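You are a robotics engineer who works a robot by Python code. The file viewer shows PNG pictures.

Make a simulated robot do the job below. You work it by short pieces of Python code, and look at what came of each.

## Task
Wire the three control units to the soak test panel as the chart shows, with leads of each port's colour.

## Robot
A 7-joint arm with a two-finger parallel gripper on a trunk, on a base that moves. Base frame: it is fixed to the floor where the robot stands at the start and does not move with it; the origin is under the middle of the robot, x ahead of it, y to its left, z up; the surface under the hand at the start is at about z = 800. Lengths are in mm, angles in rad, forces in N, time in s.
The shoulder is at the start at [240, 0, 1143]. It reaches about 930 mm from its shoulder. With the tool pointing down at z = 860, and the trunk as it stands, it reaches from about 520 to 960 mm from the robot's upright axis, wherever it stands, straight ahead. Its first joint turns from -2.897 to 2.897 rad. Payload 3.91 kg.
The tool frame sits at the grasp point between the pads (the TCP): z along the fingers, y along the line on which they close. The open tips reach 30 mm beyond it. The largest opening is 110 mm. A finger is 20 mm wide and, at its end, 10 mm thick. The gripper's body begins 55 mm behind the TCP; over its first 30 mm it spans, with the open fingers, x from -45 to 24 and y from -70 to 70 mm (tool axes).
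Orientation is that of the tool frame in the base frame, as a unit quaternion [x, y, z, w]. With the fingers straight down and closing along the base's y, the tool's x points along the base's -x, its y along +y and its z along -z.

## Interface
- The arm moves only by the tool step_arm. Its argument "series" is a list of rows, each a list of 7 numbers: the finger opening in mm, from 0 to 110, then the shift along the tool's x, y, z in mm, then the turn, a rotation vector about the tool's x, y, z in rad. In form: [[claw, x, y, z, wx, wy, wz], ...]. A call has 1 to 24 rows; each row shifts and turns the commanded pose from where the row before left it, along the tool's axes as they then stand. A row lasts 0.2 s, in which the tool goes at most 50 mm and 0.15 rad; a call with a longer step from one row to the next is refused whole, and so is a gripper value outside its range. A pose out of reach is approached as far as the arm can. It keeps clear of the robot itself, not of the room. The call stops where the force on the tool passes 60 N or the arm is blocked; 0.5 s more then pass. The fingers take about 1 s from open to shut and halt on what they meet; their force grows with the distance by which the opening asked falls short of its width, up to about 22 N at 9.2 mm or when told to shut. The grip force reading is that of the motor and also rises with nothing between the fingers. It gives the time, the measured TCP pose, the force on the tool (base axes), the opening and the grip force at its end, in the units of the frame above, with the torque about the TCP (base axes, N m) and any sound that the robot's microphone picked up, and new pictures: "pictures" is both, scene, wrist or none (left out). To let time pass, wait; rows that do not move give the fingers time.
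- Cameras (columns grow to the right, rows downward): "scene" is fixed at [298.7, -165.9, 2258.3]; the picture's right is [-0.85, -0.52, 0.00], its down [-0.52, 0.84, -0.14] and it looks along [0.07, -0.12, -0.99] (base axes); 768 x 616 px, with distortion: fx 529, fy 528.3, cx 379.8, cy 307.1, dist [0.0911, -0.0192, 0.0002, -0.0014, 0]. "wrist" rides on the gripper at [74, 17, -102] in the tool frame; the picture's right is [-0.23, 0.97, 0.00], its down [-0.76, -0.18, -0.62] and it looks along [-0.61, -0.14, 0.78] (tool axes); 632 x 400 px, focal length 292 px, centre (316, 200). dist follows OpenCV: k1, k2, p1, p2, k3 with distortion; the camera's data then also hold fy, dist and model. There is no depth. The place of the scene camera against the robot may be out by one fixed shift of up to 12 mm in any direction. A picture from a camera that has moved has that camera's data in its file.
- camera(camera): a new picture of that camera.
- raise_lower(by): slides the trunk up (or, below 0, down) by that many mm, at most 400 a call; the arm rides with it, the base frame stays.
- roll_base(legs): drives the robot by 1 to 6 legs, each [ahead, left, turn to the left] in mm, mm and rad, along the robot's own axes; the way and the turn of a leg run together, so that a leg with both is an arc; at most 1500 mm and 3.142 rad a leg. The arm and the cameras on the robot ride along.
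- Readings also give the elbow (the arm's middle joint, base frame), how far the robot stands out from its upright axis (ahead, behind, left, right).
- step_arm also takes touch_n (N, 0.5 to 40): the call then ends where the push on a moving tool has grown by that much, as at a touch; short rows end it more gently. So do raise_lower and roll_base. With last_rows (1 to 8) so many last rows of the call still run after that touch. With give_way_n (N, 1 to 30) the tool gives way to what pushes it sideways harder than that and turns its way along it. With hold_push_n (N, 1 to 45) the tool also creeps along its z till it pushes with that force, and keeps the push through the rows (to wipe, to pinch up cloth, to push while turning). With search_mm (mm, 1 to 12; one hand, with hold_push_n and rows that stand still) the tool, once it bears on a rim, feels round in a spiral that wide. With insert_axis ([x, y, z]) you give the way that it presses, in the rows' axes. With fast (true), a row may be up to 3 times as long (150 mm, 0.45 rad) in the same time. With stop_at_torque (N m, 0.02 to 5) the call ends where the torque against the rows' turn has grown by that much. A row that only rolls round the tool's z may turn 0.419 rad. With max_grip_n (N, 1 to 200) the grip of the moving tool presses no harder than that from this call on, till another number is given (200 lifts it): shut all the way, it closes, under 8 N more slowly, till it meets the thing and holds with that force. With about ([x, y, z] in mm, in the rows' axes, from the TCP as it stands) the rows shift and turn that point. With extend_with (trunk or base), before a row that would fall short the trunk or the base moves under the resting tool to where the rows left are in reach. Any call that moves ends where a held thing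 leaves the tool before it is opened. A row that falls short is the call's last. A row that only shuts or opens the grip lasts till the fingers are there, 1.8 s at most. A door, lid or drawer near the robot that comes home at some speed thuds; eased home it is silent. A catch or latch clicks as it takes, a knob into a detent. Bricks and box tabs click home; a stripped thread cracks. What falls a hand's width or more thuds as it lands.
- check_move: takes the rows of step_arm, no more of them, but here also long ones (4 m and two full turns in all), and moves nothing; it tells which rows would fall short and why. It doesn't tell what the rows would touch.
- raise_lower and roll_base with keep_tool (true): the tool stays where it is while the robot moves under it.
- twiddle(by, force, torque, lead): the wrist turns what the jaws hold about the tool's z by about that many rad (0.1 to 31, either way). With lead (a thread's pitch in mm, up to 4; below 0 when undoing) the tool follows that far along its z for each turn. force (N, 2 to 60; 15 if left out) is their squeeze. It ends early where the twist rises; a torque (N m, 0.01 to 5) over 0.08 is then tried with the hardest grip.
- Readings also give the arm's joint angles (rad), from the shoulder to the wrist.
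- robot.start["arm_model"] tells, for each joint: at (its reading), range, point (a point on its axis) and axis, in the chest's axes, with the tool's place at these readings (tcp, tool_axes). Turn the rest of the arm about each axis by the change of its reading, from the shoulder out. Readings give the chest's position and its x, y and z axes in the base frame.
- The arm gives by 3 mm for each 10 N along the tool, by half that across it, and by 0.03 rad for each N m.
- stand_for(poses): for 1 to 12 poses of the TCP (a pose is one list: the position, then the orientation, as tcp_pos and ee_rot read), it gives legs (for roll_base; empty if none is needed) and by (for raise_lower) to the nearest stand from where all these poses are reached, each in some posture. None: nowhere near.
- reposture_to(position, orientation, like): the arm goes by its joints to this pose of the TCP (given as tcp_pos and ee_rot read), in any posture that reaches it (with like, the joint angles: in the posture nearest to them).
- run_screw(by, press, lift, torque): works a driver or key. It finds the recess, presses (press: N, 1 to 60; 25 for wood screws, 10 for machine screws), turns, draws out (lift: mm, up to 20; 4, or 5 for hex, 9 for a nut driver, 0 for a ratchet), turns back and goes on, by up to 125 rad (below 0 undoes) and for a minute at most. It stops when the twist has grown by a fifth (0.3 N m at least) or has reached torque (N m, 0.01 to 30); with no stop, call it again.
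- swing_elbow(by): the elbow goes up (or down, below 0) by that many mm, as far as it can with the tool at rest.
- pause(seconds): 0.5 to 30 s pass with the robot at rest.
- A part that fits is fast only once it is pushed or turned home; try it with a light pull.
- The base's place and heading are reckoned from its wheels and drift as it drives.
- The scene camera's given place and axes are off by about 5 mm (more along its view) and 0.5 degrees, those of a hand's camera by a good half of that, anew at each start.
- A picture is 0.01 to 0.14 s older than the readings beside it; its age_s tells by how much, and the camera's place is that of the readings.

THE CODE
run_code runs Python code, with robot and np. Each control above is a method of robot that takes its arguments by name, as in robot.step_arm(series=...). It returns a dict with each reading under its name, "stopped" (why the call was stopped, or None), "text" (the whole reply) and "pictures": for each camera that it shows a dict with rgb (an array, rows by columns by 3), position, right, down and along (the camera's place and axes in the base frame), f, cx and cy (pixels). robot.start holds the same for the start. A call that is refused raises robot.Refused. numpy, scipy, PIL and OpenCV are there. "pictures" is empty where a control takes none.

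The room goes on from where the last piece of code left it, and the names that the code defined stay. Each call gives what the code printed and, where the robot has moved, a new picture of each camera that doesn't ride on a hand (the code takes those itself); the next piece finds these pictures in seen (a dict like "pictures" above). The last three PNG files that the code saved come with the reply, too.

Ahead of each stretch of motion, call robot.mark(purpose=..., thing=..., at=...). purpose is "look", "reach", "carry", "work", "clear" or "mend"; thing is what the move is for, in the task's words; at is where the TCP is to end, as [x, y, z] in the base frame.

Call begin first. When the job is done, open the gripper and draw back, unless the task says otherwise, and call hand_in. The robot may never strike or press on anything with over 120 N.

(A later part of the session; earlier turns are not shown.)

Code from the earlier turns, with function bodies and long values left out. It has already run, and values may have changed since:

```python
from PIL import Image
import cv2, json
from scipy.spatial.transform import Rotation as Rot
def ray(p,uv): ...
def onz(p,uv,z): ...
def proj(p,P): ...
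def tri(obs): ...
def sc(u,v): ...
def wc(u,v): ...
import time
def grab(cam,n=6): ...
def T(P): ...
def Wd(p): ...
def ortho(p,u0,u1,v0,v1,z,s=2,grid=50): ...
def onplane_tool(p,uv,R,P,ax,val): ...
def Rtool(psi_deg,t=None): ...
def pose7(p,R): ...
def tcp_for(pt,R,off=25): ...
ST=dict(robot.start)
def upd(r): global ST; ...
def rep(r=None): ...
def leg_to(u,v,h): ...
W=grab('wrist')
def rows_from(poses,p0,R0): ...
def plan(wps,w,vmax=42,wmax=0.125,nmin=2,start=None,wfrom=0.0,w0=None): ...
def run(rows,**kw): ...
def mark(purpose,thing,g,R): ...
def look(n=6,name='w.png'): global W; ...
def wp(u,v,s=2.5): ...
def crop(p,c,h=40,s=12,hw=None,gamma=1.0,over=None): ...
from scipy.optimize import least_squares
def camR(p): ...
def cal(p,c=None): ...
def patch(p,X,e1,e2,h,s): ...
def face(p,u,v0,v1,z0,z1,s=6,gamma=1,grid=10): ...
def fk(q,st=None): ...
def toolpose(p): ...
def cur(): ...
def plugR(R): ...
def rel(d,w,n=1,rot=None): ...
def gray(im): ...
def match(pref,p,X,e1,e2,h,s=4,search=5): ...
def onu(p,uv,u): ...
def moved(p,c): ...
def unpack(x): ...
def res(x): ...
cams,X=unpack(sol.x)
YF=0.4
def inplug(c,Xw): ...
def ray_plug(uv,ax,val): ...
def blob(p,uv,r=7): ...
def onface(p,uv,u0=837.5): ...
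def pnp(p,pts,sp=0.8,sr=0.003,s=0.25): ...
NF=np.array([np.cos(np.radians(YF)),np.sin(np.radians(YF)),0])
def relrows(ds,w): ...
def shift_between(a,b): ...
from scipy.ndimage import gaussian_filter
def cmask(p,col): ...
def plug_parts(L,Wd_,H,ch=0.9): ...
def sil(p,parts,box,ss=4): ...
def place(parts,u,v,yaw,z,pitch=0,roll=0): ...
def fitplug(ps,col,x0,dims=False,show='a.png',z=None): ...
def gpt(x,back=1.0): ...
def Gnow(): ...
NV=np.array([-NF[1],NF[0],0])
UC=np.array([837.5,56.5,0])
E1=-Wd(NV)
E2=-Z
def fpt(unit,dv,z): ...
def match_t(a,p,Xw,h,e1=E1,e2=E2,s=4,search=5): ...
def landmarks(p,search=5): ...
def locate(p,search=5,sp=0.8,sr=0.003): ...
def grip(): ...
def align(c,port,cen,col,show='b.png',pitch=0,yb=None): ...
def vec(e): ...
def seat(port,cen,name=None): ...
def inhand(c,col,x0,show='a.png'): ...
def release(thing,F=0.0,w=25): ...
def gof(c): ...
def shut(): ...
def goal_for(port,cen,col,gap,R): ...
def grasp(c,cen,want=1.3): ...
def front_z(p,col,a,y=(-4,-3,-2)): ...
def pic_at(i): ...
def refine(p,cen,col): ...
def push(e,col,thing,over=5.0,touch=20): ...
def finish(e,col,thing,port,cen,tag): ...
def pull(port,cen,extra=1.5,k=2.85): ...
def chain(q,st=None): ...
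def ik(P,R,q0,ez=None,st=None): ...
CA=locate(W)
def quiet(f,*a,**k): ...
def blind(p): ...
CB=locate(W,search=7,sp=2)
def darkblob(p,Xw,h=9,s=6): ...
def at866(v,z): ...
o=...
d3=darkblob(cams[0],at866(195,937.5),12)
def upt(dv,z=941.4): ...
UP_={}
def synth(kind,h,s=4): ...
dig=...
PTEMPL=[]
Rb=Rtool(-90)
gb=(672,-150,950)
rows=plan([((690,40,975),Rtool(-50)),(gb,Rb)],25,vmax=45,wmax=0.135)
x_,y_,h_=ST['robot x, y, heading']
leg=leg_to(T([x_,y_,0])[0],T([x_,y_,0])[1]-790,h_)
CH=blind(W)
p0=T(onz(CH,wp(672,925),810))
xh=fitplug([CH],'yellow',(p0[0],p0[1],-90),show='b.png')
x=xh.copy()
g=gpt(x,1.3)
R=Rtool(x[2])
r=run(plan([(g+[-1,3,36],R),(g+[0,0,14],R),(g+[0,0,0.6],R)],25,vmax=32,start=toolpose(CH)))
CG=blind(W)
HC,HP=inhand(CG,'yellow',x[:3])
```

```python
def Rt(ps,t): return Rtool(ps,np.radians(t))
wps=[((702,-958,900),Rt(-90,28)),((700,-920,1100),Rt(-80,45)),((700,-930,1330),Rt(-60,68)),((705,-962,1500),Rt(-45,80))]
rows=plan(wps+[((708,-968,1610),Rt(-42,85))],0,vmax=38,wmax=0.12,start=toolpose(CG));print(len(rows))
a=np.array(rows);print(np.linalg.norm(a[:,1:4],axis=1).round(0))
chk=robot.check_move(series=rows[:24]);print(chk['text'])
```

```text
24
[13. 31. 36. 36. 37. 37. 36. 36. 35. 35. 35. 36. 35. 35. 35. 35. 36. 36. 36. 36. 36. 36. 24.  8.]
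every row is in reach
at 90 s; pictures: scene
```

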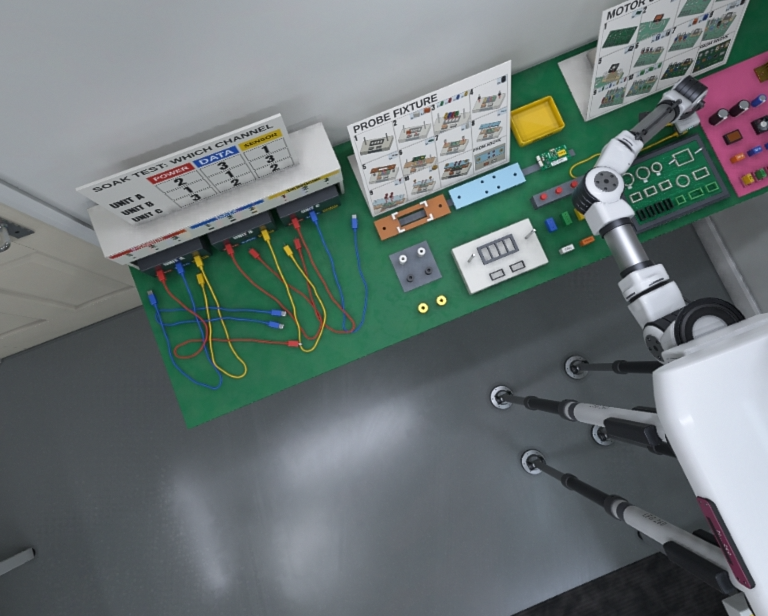

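```python
shut();look(4,name=None);WY=W;print('edge',front_z(W,'yellow',HC[0]+13)-6.55)
mark('carry','third yellow lead to unit C',(708,-968,1610),Rt(-42,85))
r=run(rows);look()
S=grab('scene',1)
Image.fromarray(S['rgb']).crop((500,0,768,260)).resize((1340,1300),Image.LANCZOS).save('b.png')
print('edge',front_z(W,'yellow',HC[0]+13)-6.55)
```

```text
width 13.7 grip 22.3 F [0.08 0.06 0.7 ]
edge -3.2499999999999956
stopped: None | t 96.2 tcp(T) [ 691.86 -947.95 1616.58] grip pt [ 710.43 -964.57 1614.6 ] yaw -41.48 pitch 60.44 roll -0.18 F(T) [-0.76  0.19 -0.1 ] tq [0.   0.   0.01] w 13.7 gf 21.4
   q [0.194, 2.03, 0.648, 1.068, -0.796, -1.258, -0.426] elbow [ 493.63 -615.69 1328.2 ]
    ["joints allow a turn about the tool's z of: [3.491, -3.491]"]
edge -3.416666666666662
at 97 s; pictures: scene, w.png, b.png
```

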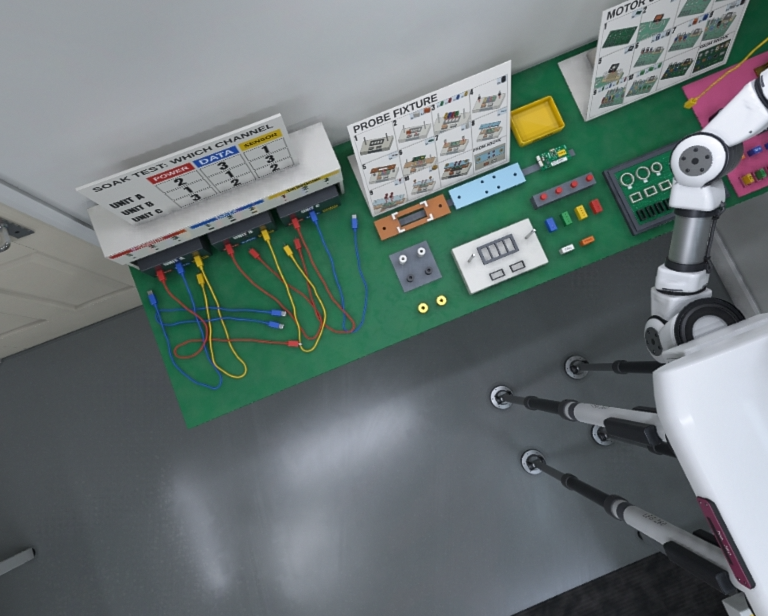

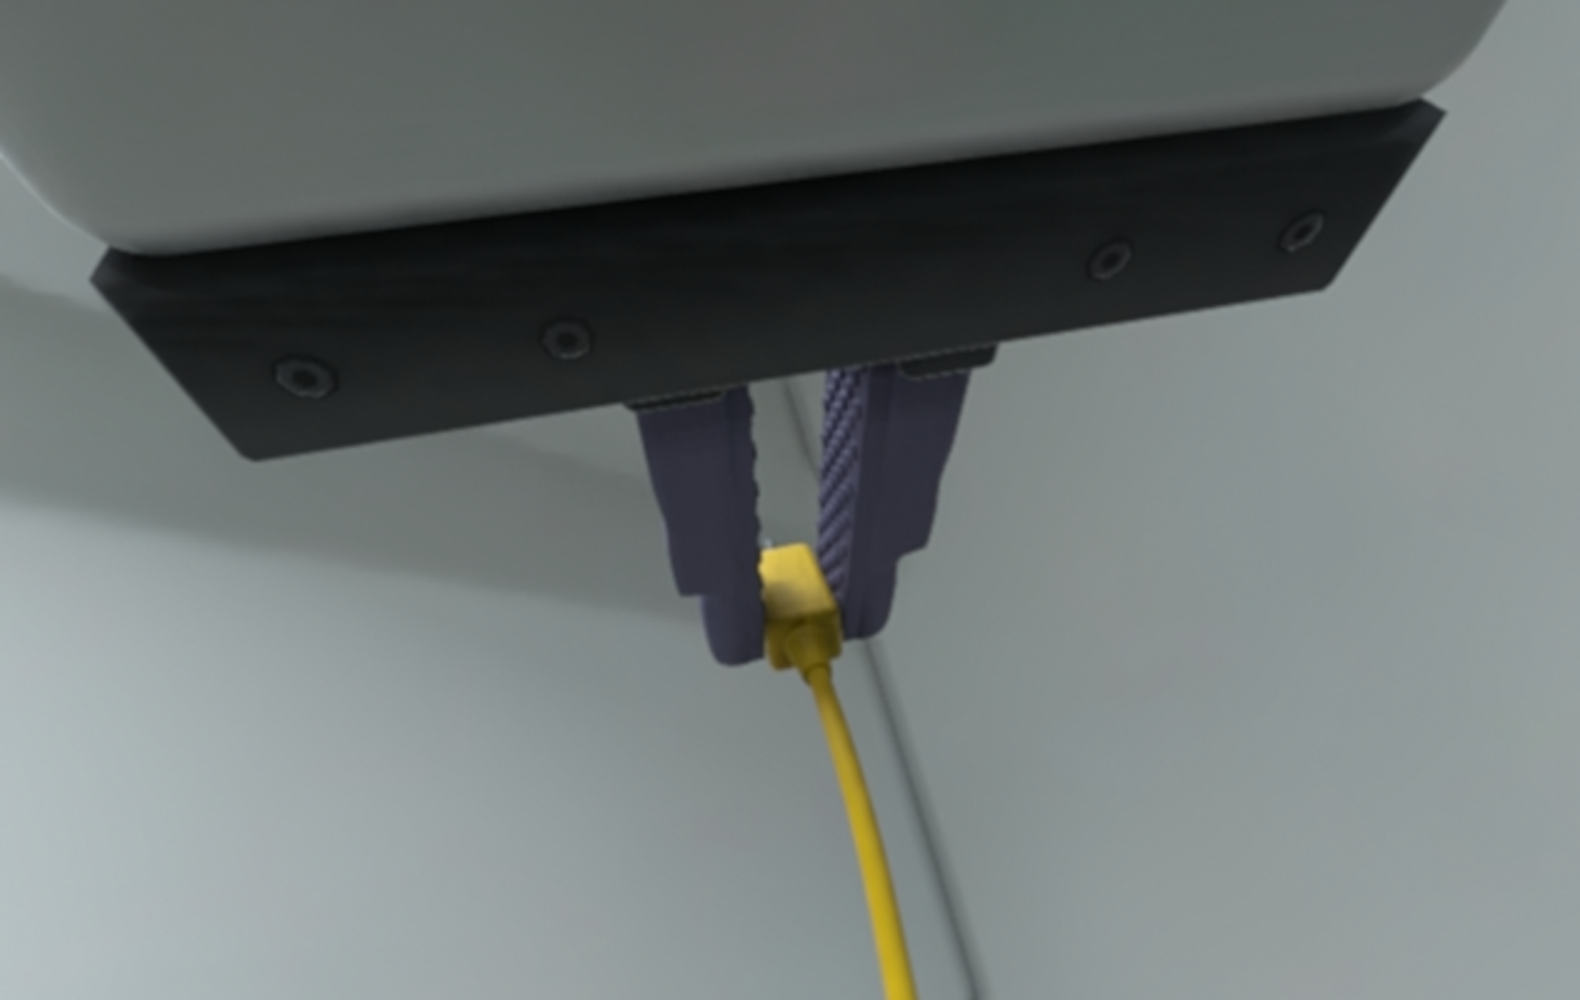

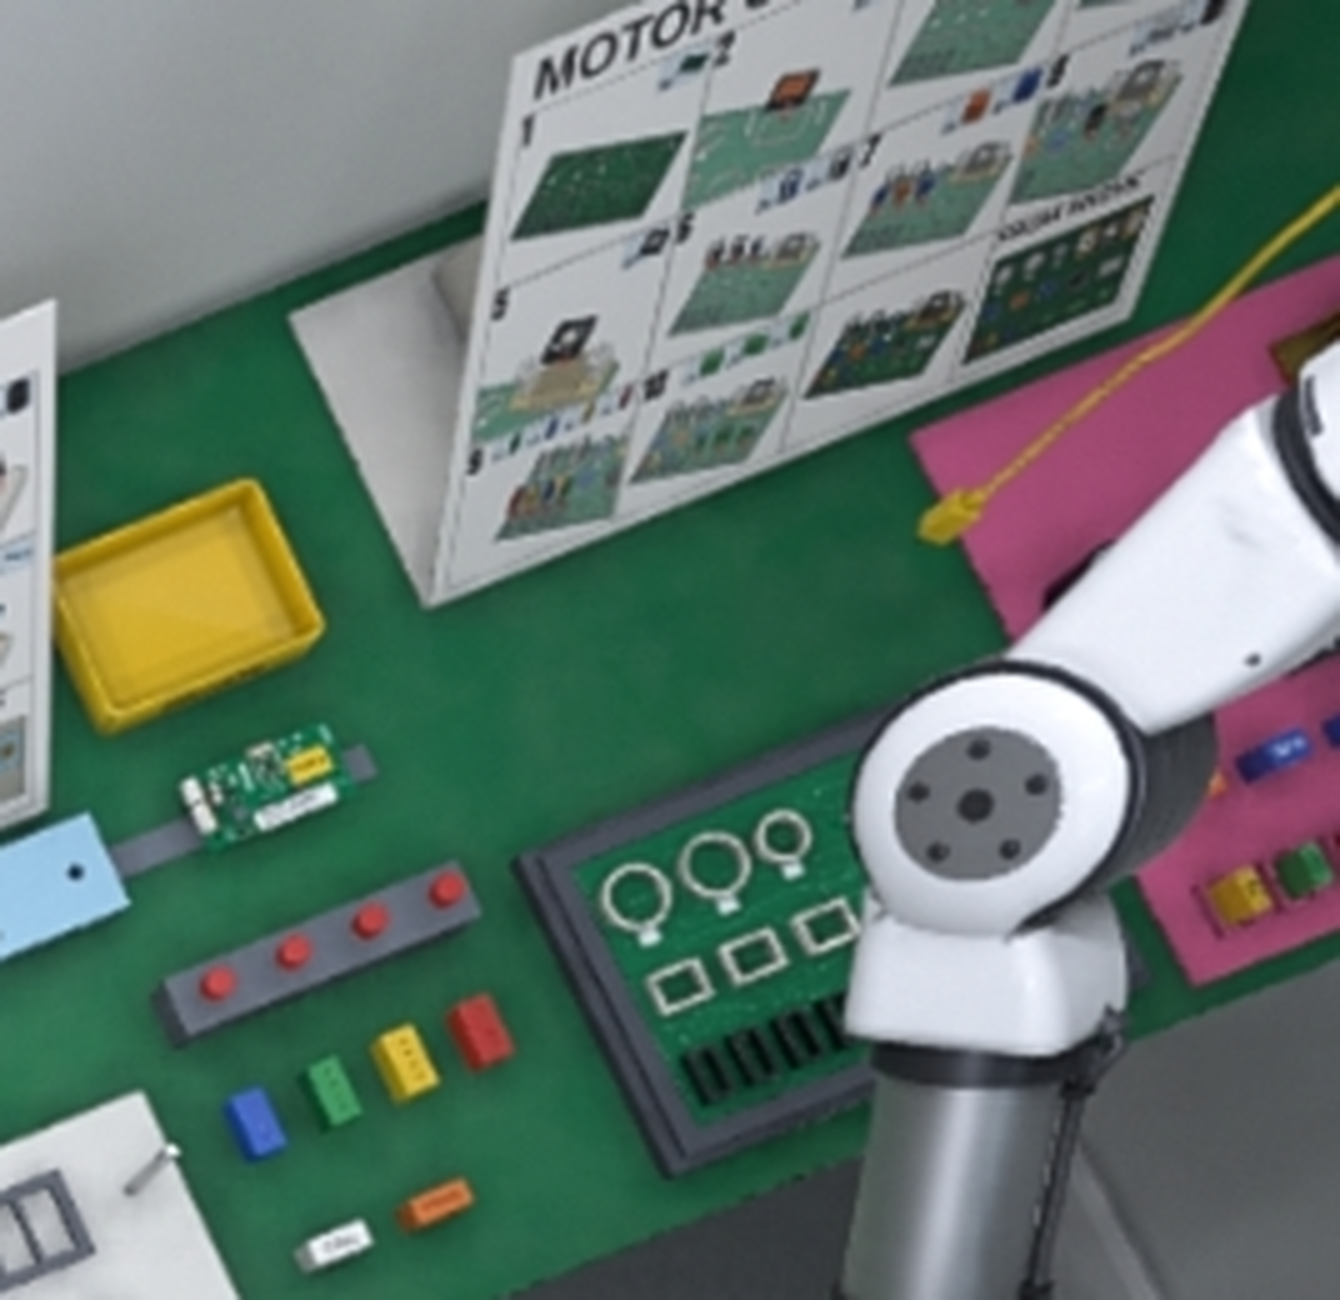

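```python
for z in (850,880,900,920): print(z,T(onz(S,(689.5,103.5),z)))
x_,y_,h_=ST['robot x, y, heading'];b=T([x_,y_,0]);print(b)
leg=leg_to(b[0]-5,b[1]+885,-0.620);print(leg)
mark('carry','third yellow lead to unit C',(705,-80,1612),Rt(-42,85))
r=upd(robot.roll_base(legs=[leg]));rep(r);print(ST['robot x, y, heading'])
seq=[robot.camera(camera='scene')['pictures']['scene'] for i in range(4)]
Image.fromarray(np.hstack([cv2.resize(p['rgb'][130:360,300:440],None,fx=3.4,fy=3.4,interpolation=cv2.INTER_CUBIC) for p in seq])).save('b.png')
```

```text
850 [  717.92 -1035.77   850.  ]
880 [  709.85 -1012.84   880.  ]
900 [ 704.47 -997.55  900.  ]
920 [ 699.09 -982.26  920.  ]
[ -44.51 -538.18    0.  ]
[0.3100581914793166, 885.0142173701524, 0.0020000000000000018]
stopped: None | t 104.7 tcp(T) [ 693.4   -59.16 1613.46] grip pt [ 711.99  -75.75 1611.45] yaw -41.41 pitch 60.38 roll -0.19 F(T) [-0.64  0.03 -0.1 ] tq [ 0.01  0.03 -0.03] w 13.7 gf 22.3
   q [0.194, 2.03, 0.648, 1.066, -0.798, -1.257, -0.426] elbow [ 500.34  270.02 1327.8 ]
[171.0, 310.1, -0.624]
at 105 s; pictures: scene, b.png
```

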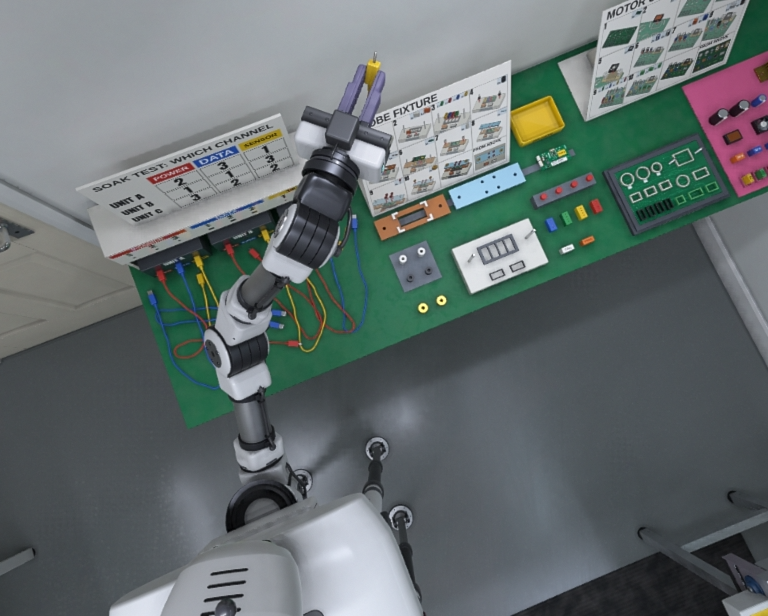

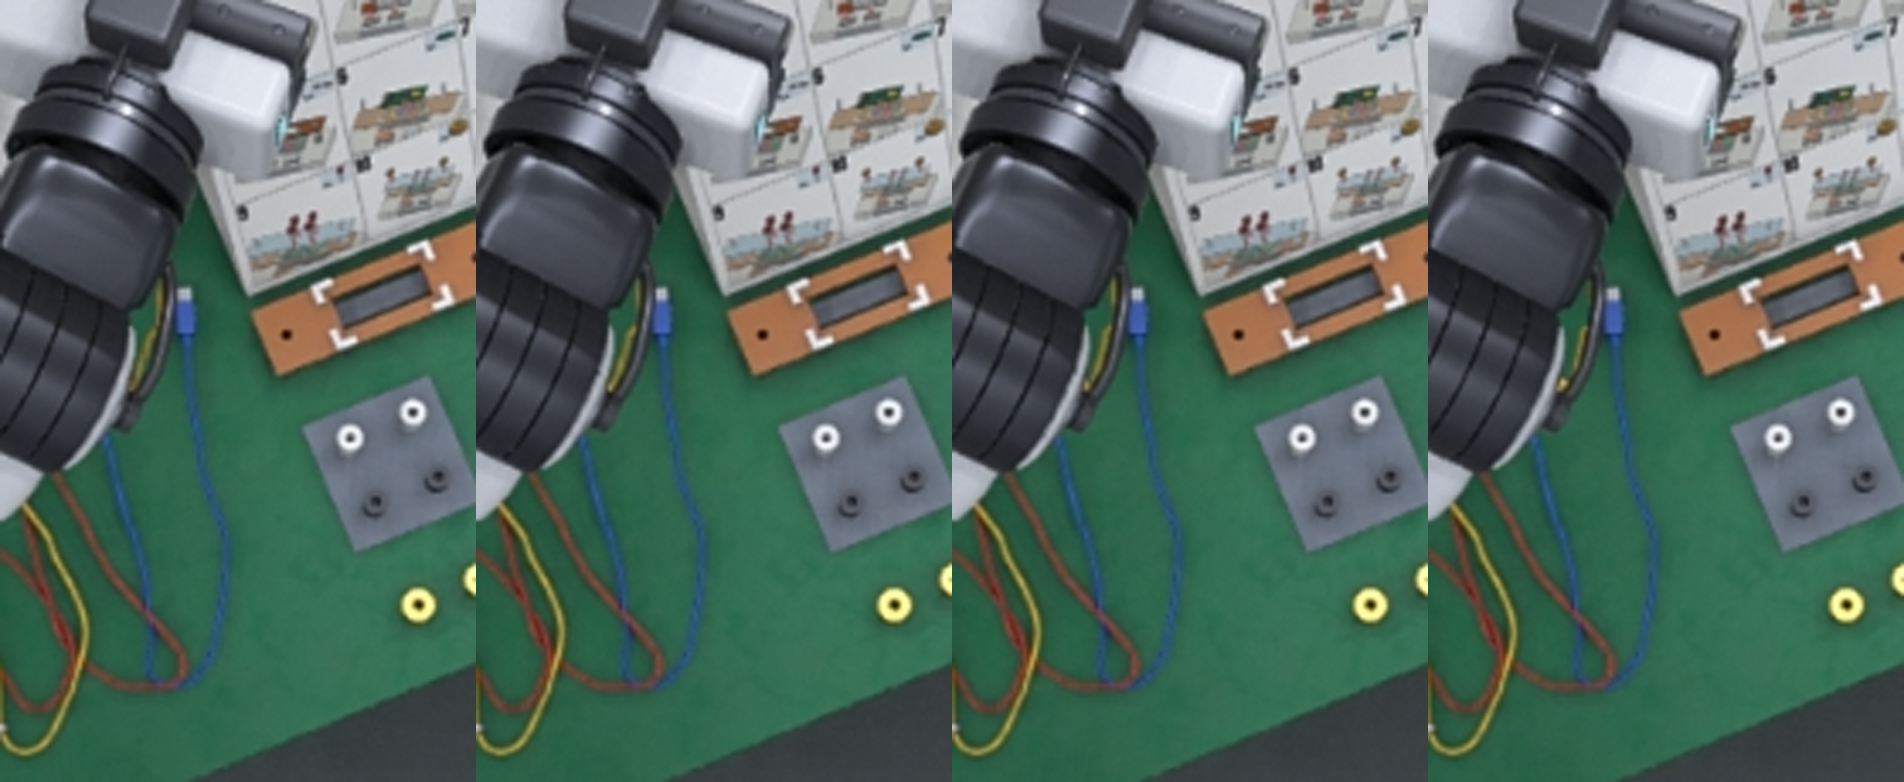

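```python
seq=[]
for i in range(8):
    time.sleep(0.2);seq.append(robot.camera(camera='scene')['pictures']['scene'])
Image.fromarray(np.hstack([cv2.resize(p['rgb'][200:270,325:365],None,fx=6,fy=6,interpolation=cv2.INTER_CUBIC) for p in seq])).save('b.png')
S=seq[-1]
for z in (870,890,910): print(z,T(onz(S,(339,243),z)))
print('held plug',T(onz(S,(372.5,72),1612)),'odometry',Gnow())
Image.fromarray(ortho(S,400,850,-200,150,803,3)).save('c.png')
```

```text
870 [723.17   0.34 870.  ]
890 [717.63   0.92 890.  ]
910 [712.1    1.51 910.  ]
held plug [ 710.95 -103.4  1612.  ] odometry [ 712.    -75.73 1611.46]
at 111 s; pictures: b.png, c.png
```

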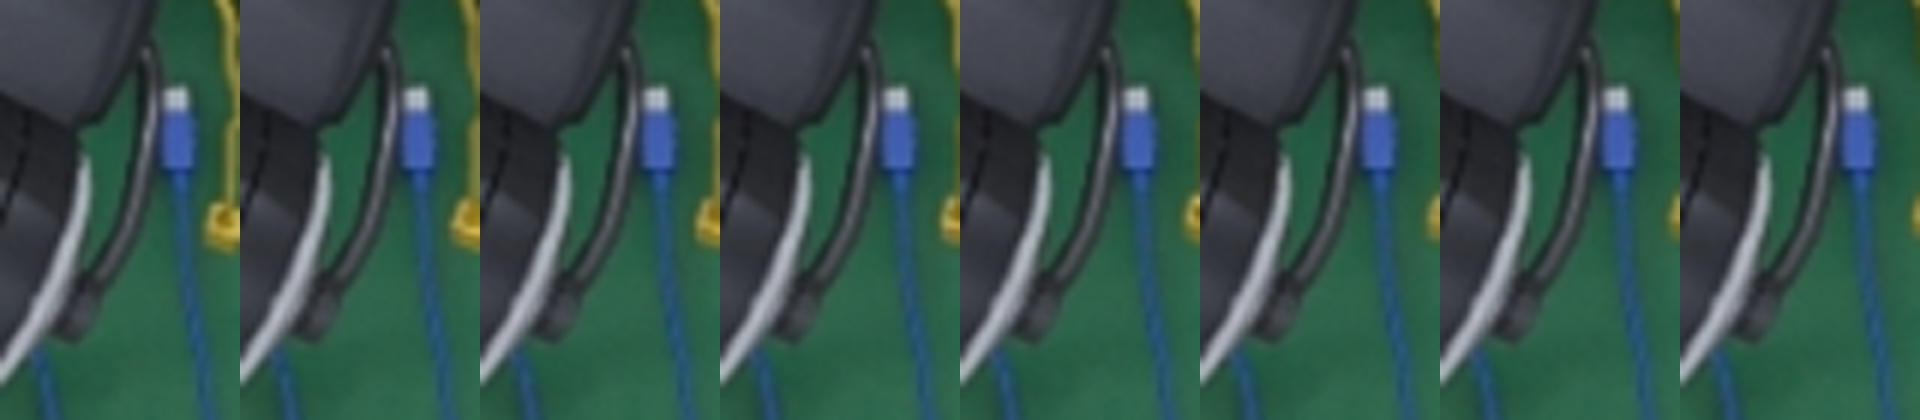

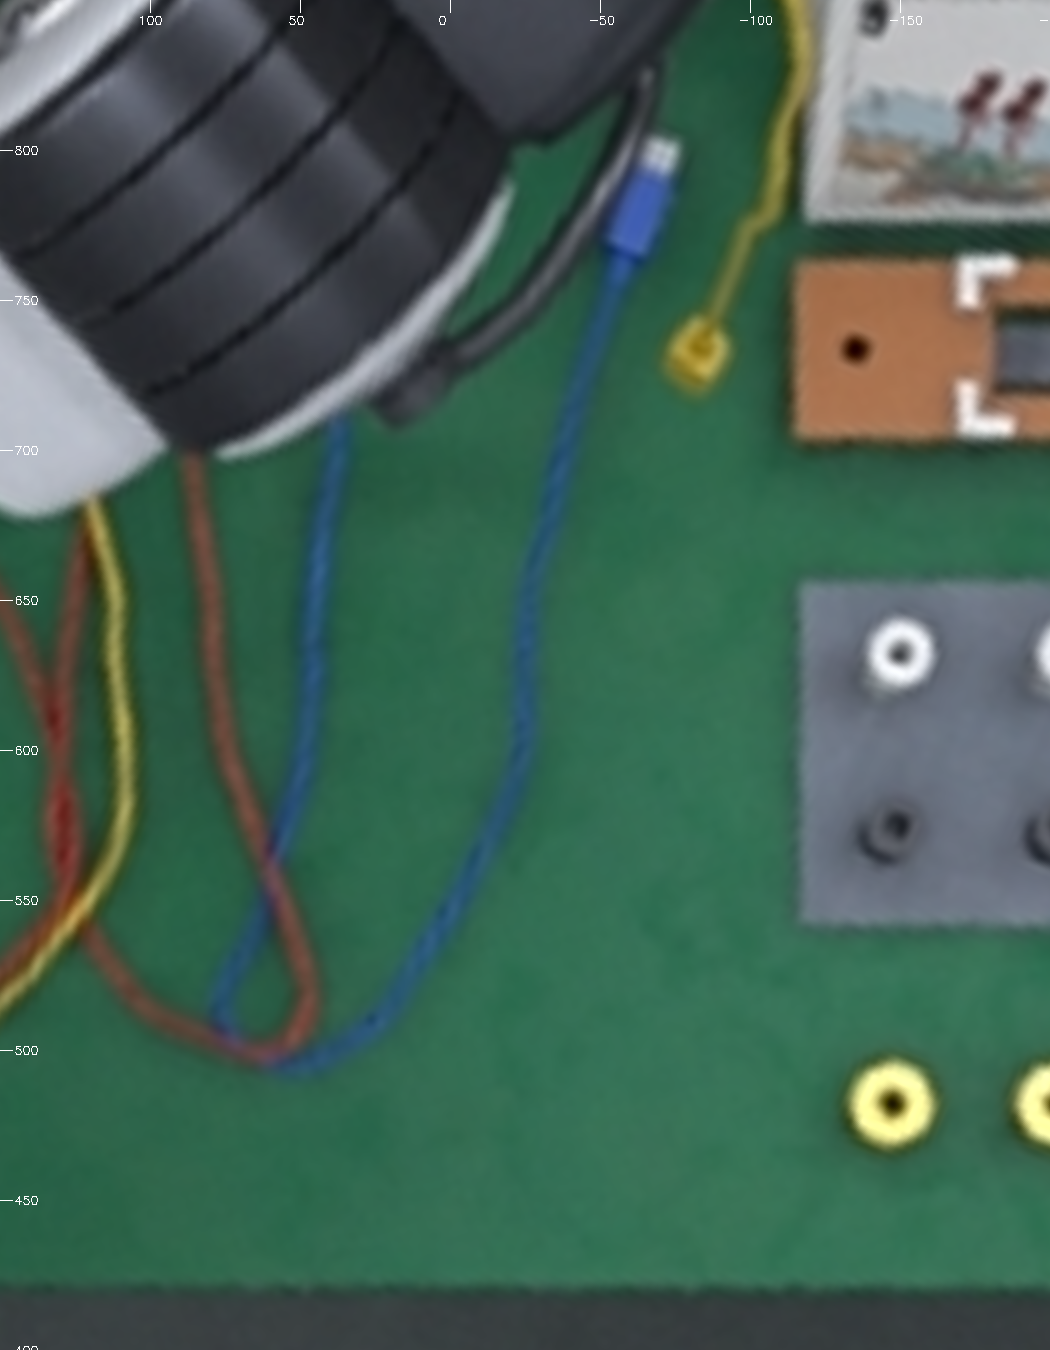

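```python
def hang(p):
    m=(cmask(p,'yellow')[195:275,325:410]>0.6).astype(np.float32);m=cv2.blur(m,(5,5));y,x=np.unravel_index(np.argmax(m),m.shape)
    return T(onz(p,(325+x,195+y),890))[:2].round(0).tolist()+[round(float(m.max()),2)]
r=upd(robot.pause(seconds=4));print(r['time_s'])
out=[]
for i in range(24):
    q=robot.camera(camera='scene');out.append(hang(q['pictures']['scene']))
print(out)
```

```text
114.6
[[707.0, -81.0, 0.84], [707.0, -81.0, 0.84], [707.0, -81.0, 0.84], [707.0, -81.0, 0.84], [707.0, -81.0, 0.84], [707.0, -81.0, 0.84], [707.0, -81.0, 0.8], [707.0, -81.0, 0.84], [707.0, -81.0, 0.84], [707.0, -81.0, 0.84], [707.0, -81.0, 0.8], [707.0, -81.0, 0.84], [707.0, -81.0, 0.84], [707.0, -81.0, 0.8], [707.0, -81.0, 0.84], [707.0, -81.0, 0.8], [707.0, -81.0, 0.84], [707.0, -81.0, 0.84], [707.0, -81.0, 0.8], [707.0, -81.0, 0.84], [707.0, -81.0, 0.84], [707.0, -81.0, 0.84], [707.0, -81.0, 0.84], [707.0, -81.0, 0.84]]
at 115 s; pictures: scene
```

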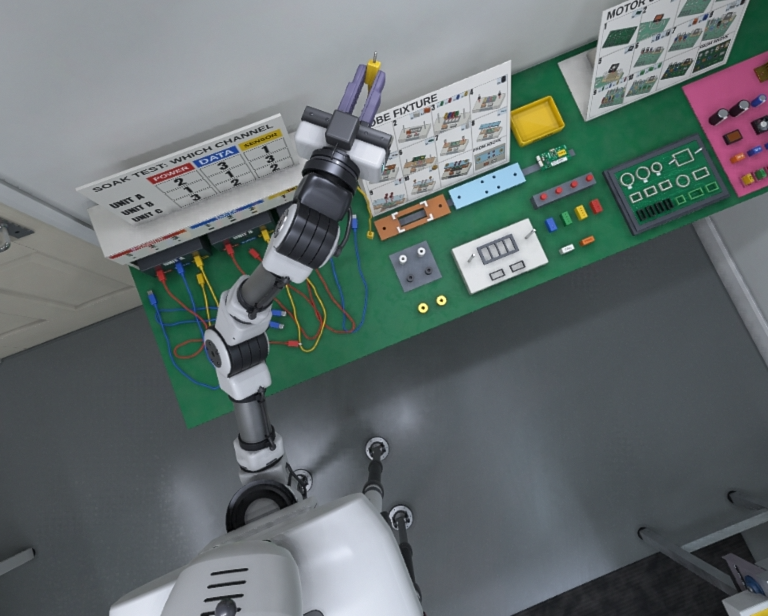

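```python
wps=[((704,-72,1545),Rt(-42,83)),((645,-70,1460),Rt(-42,76)),((550,-66,1355),Rt(-40,64)),((468,-48,1255),Rt(-36,52)),((462,-2,1170),Rt(-28,42)),((560,10,1045),Rt(-14,31)),((700,10,915),Rt(0,25))]
rows=plan(wps,0,vmax=30,wmax=0.12);print(len(rows))
a=np.array(rows);
def coarse(rows,k):
    P,R=cur();poses=[];p,Rr=P.copy(),R.copy()
    for i,rw in enumerate(rows):
        p=p+Rr@np.array(rw[1:4]);Rr=Rr@Rot.from_rotvec(rw[4:]).as_matrix()
        if i%k==k-1 or i==len(rows)-1: poses.append((p.copy(),Rr.copy(),rw[0]))
    return rows_from(poses,P,R)
chk=robot.check_move(series=coarse(rows,2));print(chk['text'])
if 'every row' in chk['text']:
    mark('carry','third yellow lead to unit C SENSOR port',(700,10,915),Rtool(0))
    r=run(rows);look()
    S=grab('scene',4);Image.fromarray(ortho(S,380,900,-200,250,803,2.5)).save('c.png')
```

```text
32
every row is in reach
stopped: None | t 121.6 tcp(T) [691.05   9.49 935.82] grip pt [701.59   9.39 913.15] yaw -0.12 pitch -0.06 roll -0.21 F(T) [0.52 0.99 0.1 ] tq [-0.    0.02  0.  ] w 13.7 gf 22.5
   q [-0.154, 1.58, 1.63, 1.703, -1.134, -1.501, -1.574] elbow [ 560.97  370.25 1143.7 ]
    ["joints allow a turn about the tool's z of: [4.538, -1.92]"]
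at 122 s; pictures: scene, w.png, c.png
```

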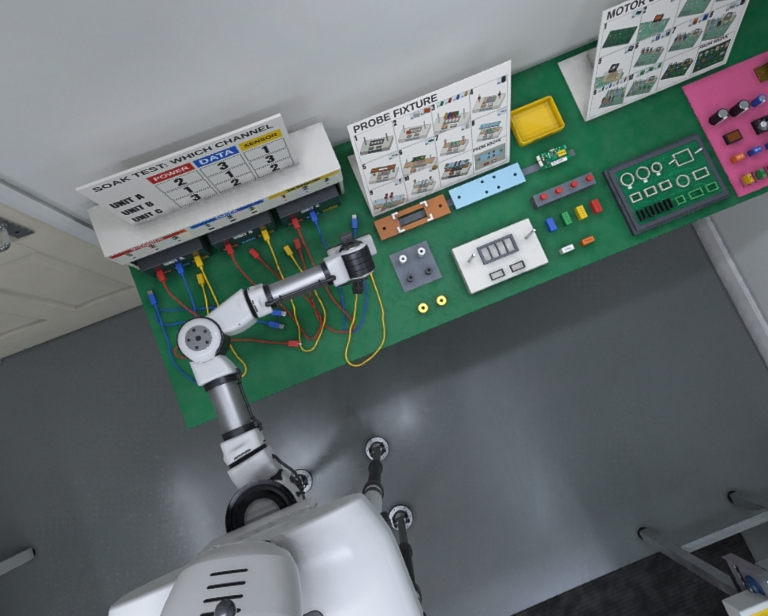

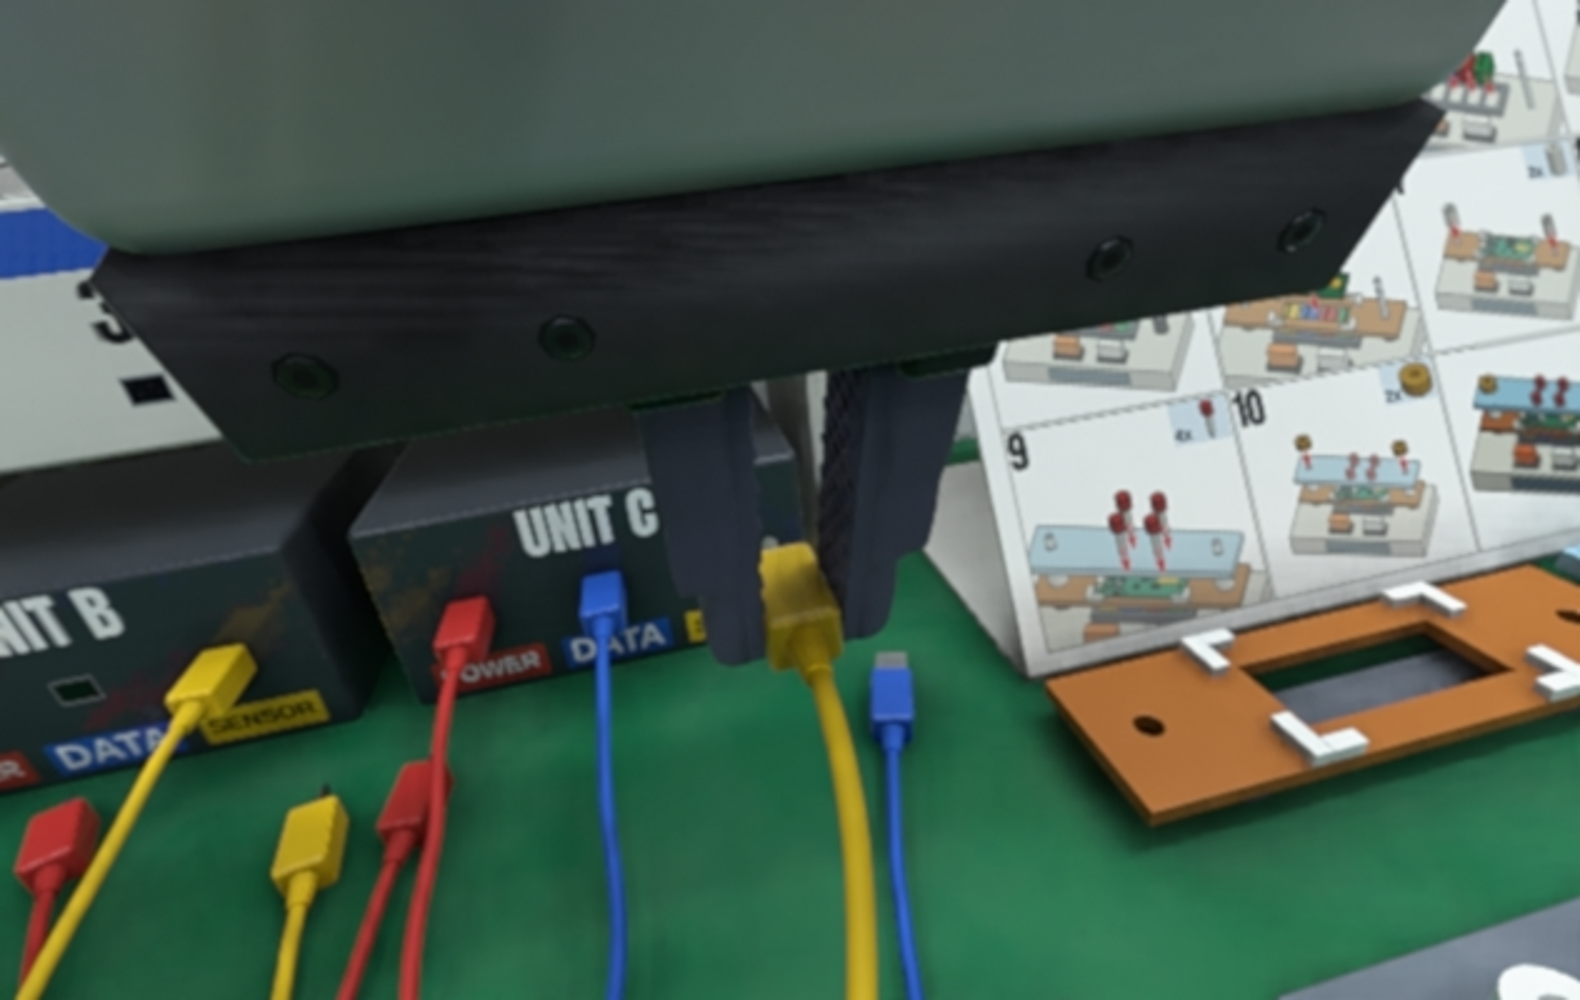

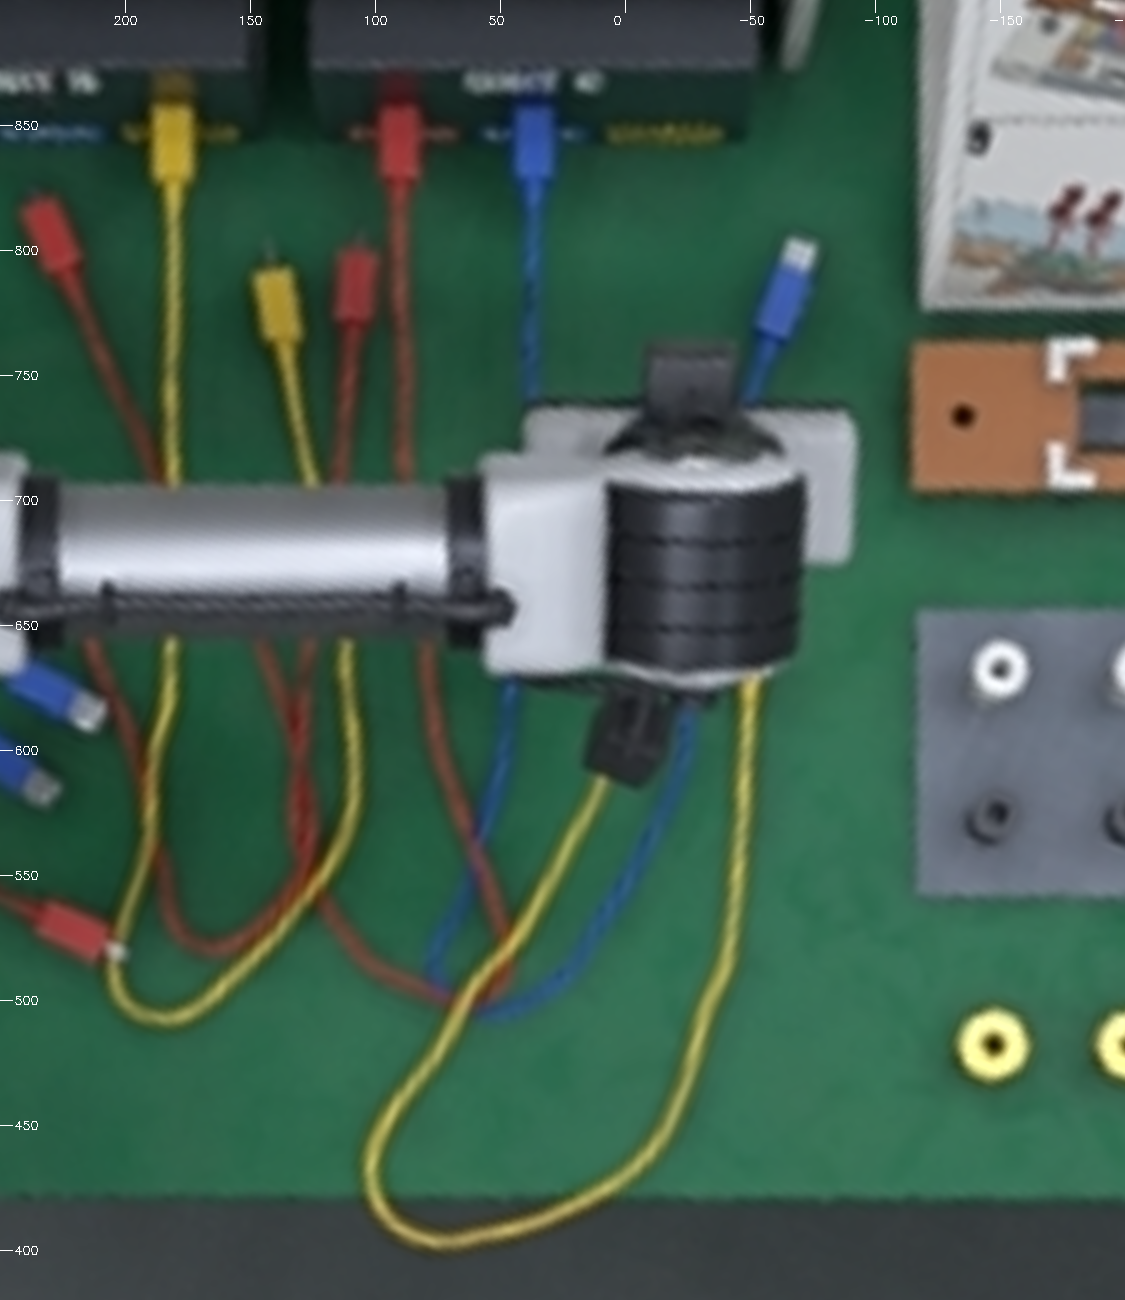

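```python
ODO=[np.eye(3),np.zeros(3)]
def tomap(p,O=None):
    Ro,to=O or ODO;q=dict(p);q['position']=Ro@p['position']+to
    for k in('right','down','along'): q[k]=Ro@p[k]
    return q
def mkO(x,c): 
    Ro=Rot.from_rotvec([0,0,x[2]]).as_matrix();return [Ro,c-Ro@c+Wd((x[0],x[1],0))]
c0=np.array(W['position'])
man=[(fpt(1,0,841.4),wp(77,689)),(upt(UP_['D3']),wp(148,390)),(Wd((728.2,-113.4,818)),wp(1148,724)),(Wd((757.2,-94.6,816.3)),wp(1046,681))]
so=least_squares(lambda x:np.concatenate([proj(tomap(W,mkO(x,c0)),Xw)[0]-uv for Xw,uv in man]),[0,0,0]);print(so.x*[1,1,57.3],so.fun)
Wm=tomap(W,mkO(so.x,c0));pts,tags=landmarks(Wm,6);print(tags)
pts+= [(man[2][0],np.array(man[2][1]))]
so=least_squares(lambda x:np.concatenate([proj(moved(tomap(W,mkO(x,c0)),np.array([0,0,x[3],0,0,0])),Xw)[0]-uv for Xw,uv in pts]+[[(x[3]-0.5)*0.4]]),np.r_[so.x,0]);print(so.x*[1,1,57.3,1],so.fun)
ODO=mkO(so.x,c0)
_grab=grab
def grab(cam,n=6):
    p=_grab(cam,n);return tomap(p) if cam=='wrist' else p
def cur(): return toolpose(tomap(robot.camera(camera='wrist')['pictures']['wrist']))
def mark(purpose,thing,g,R):
    robot.mark(purpose=purpose,thing=thing,at=[round(float(x),1) for x in ODO[0].T@(tcp_for(g,R)-ODO[1])])
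look(name=None);C=locate(W,6,1.5);rep()
```

```text
[-2.2  -7.94  0.06] [ 1.    1.36  1.01  2.91 -0.65  0.43 -0.8   0.08]
['C34', 'C18', 'C-17', 'B18', 'B0', 'B-68', 'B0p', 'D3']
[-2.89 -6.75 -0.22  1.92] [-0.25 -0.12 -0.41 -0.07 -0.04 -0.15  0.16 -0.01  0.16 -0.07  0.37  0.09  0.   -0.04 -0.29  0.54  0.26 -0.07  0.57]
['C34', 'C18', 'C-17', 'B0', 'B-68', 'B0p', 'D3']
pnp shift [-0.3  -0.58  2.05] rot [0.09 0.03 0.  ] res [0.07 0.18 0.22 0.11 0.39 0.19 0.28]
stopped: None | t 121.6 tcp(T) [688.09   2.31 935.82] grip pt [698.63   2.16 913.15] yaw -0.34 pitch -0.06 roll -0.21 F(T) [0.52 0.99 0.1 ] tq [-0.    0.02  0.  ] w 13.7 gf 22.5
   q [-0.154, 1.58, 1.63, 1.703, -1.134, -1.501, -1.574] elbow [ 560.97  370.25 1143.7 ]
at 122 s; pictures: none, as the robot has not moved
```

```python
port=fpt(0,-52,841.45);R=Rtool(YF);HC=np.array([1.8,0,-3.0])
g=goal_for(port,HC,'yellow',5,R);print(g)
mark('carry','third yellow lead to unit C SENSOR port',g,R)
r=run(plan([(g+[-24,0,6],R),(g,R)],0,vmax=30,start=toolpose(C)));look()
C=locate(W,6,1.5);HC=refine(W,HC,'yellow');e=align(C,port,HC,'yellow',pitch=HP)
```

```text
[804.07   4.02 844.45]
stopped: None | t 123.5 tcp(T) [795.31   5.31 866.48] grip pt [805.87   5.5  843.82] yaw 0.52 pitch -0.01 roll 0.23 F(T) [ 0.33 -0.63  0.1 ] tq [-0.   -0.05  0.  ] w 13.7 gf 21.9
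   q [-0.061, 1.48, 1.695, 1.288, -1.087, -1.306, -1.333] elbow [ 557.88  334.8  1104.5 ]
    ["joints allow a turn about the tool's z of: [4.363, -2.443]"]
['C52', 'C34', 'C-17']
pnp shift [-0.94 -0.15  1.05] rot [-0.02 -0.01  0.05] res [0.05 0.07 0.1 ]
height from edge -2.97, from bench -3.00
G [804.96   5.42 844.9 ] to go (in, left, up): [ 4.1  -1.49 -0.56]
at 123 s; pictures: scene, w.png, b.png
```

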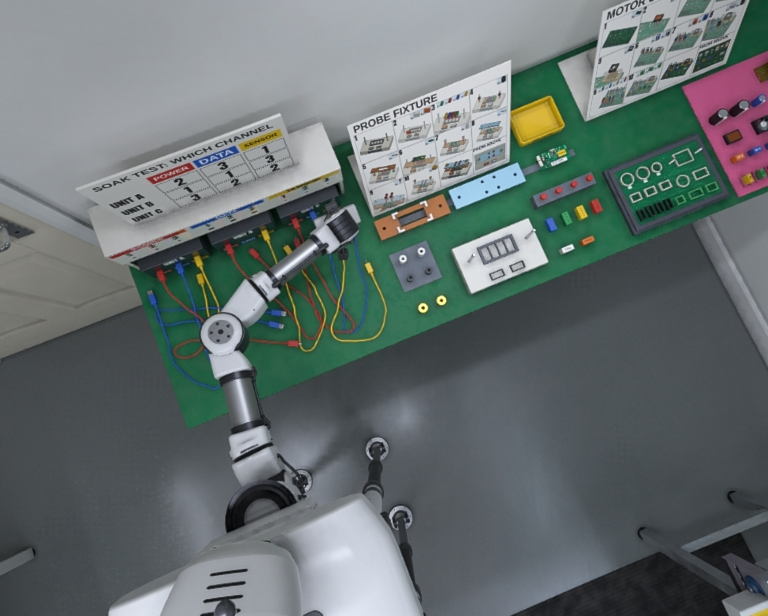

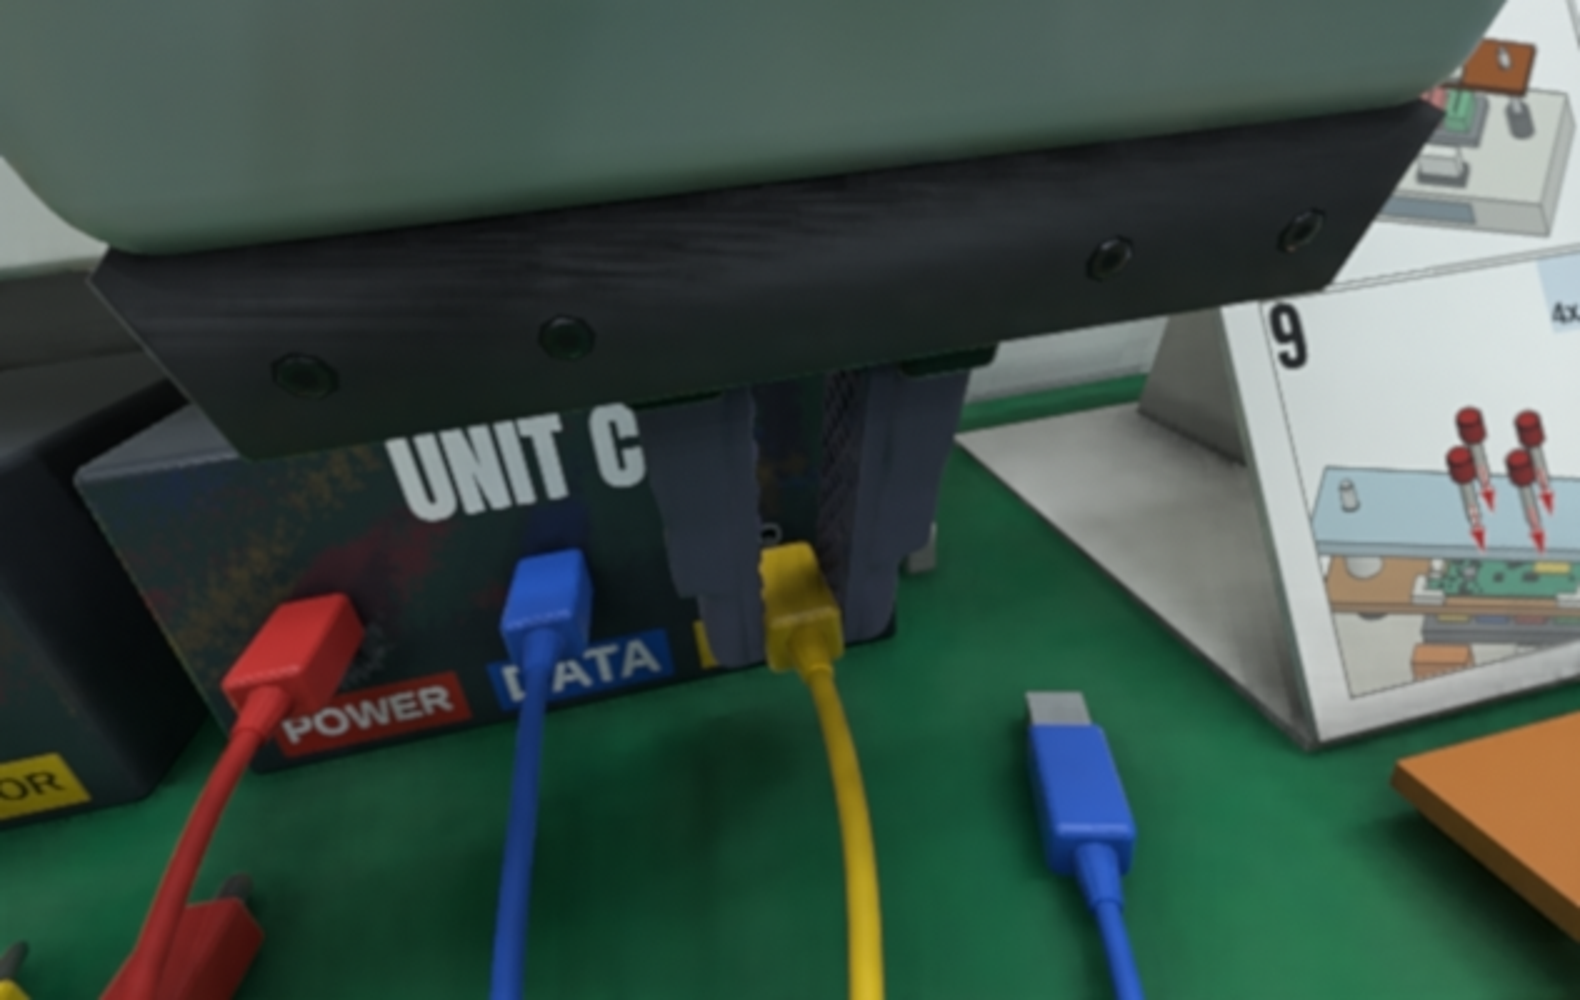

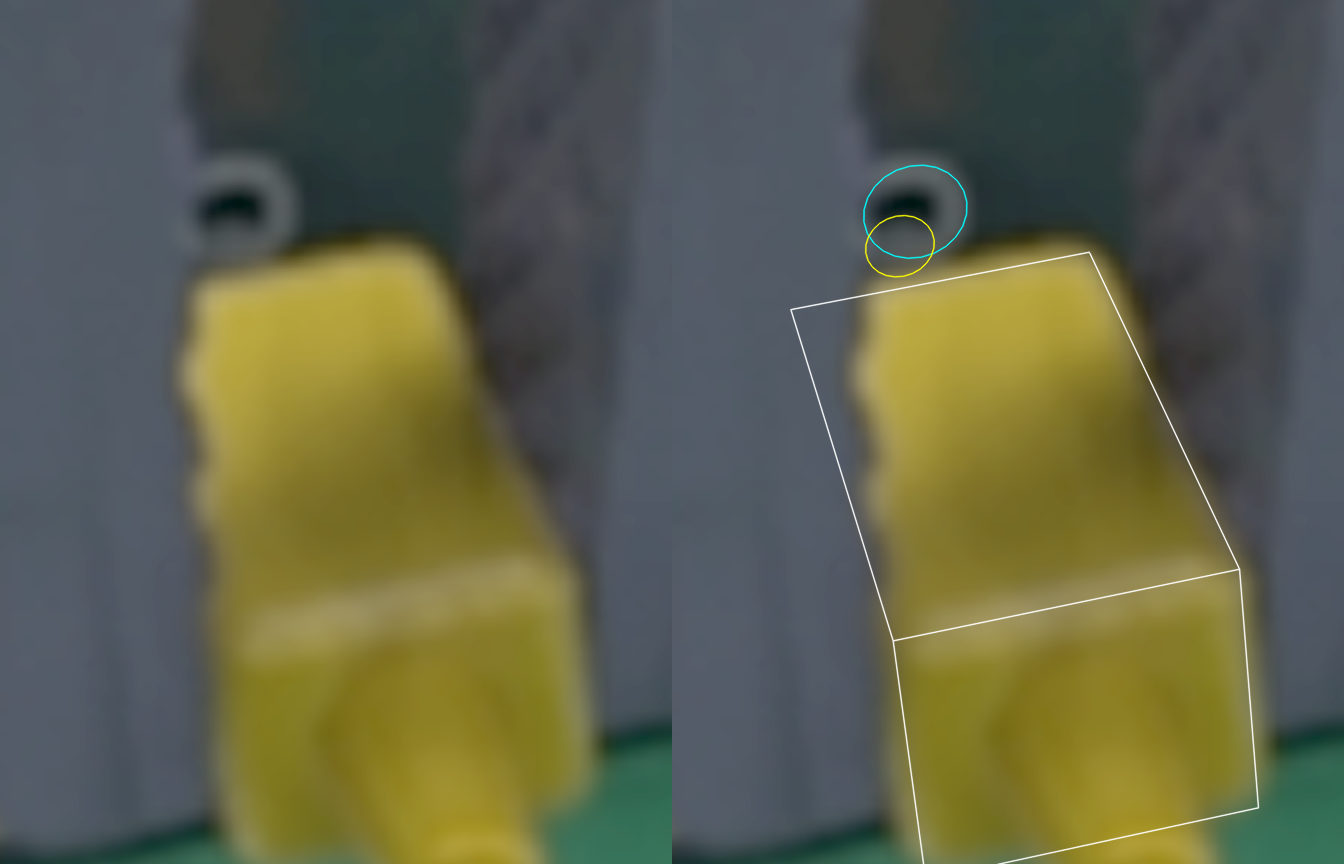

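```python
C,F=finish(np.array([e[0],-1.2,-0.5]),'yellow','yellow plug into unit C SENSOR port',port,HC,'CS')
S=grab('scene',8);Image.fromarray(ortho(S,380,900,-200,250,803,2.5)).save('c.png')
```

```text
stopped: None | t 125.7 tcp(T) [813.03   4.81 867.23] grip pt [823.31   5.14 844.45] yaw 0.80 pitch -0.71 roll 0.48 F(T) [-12.15   5.52  -0.2 ] tq [0.19 0.26 0.17] w 13.7 gf 21.9
   q [-0.024, 1.47, 1.676, 1.182, -1.107, -1.299, -1.264] elbow [ 559.09  322.22 1104.7 ]
    ["joints allow a turn about the tool's z of: [4.189, -2.443]", 'heard: snap']
stopped: None | t 126.3 tcp(T) [812.28   4.65 866.6 ] grip pt [822.83   4.88 843.94] yaw 0.67 pitch -0.04 roll 0.27 F(T) [ 0.64  1.33 -0.1 ] tq [ 0.07 -0.01  0.08] w 13.7 gf 22.1
   q [-0.031, 1.47, 1.677, 1.201, -1.091, -1.293, -1.276] elbow [ 555.81  325.89 1105.1 ]
    ["joints allow a turn about the tool's z of: [4.363, -2.443]"]
['C52', 'C34', 'C-17']
pnp shift [-0.35 -0.36  0.54] rot [-0.   -0.02  0.  ] res [0.09 0.05 0.1 ]
port in plug frame [15.35 -0.22 -3.07]  body-to-face gap 0.55
pull force 0.7
at 126 s; pictures: scene, w.png, c.png
```

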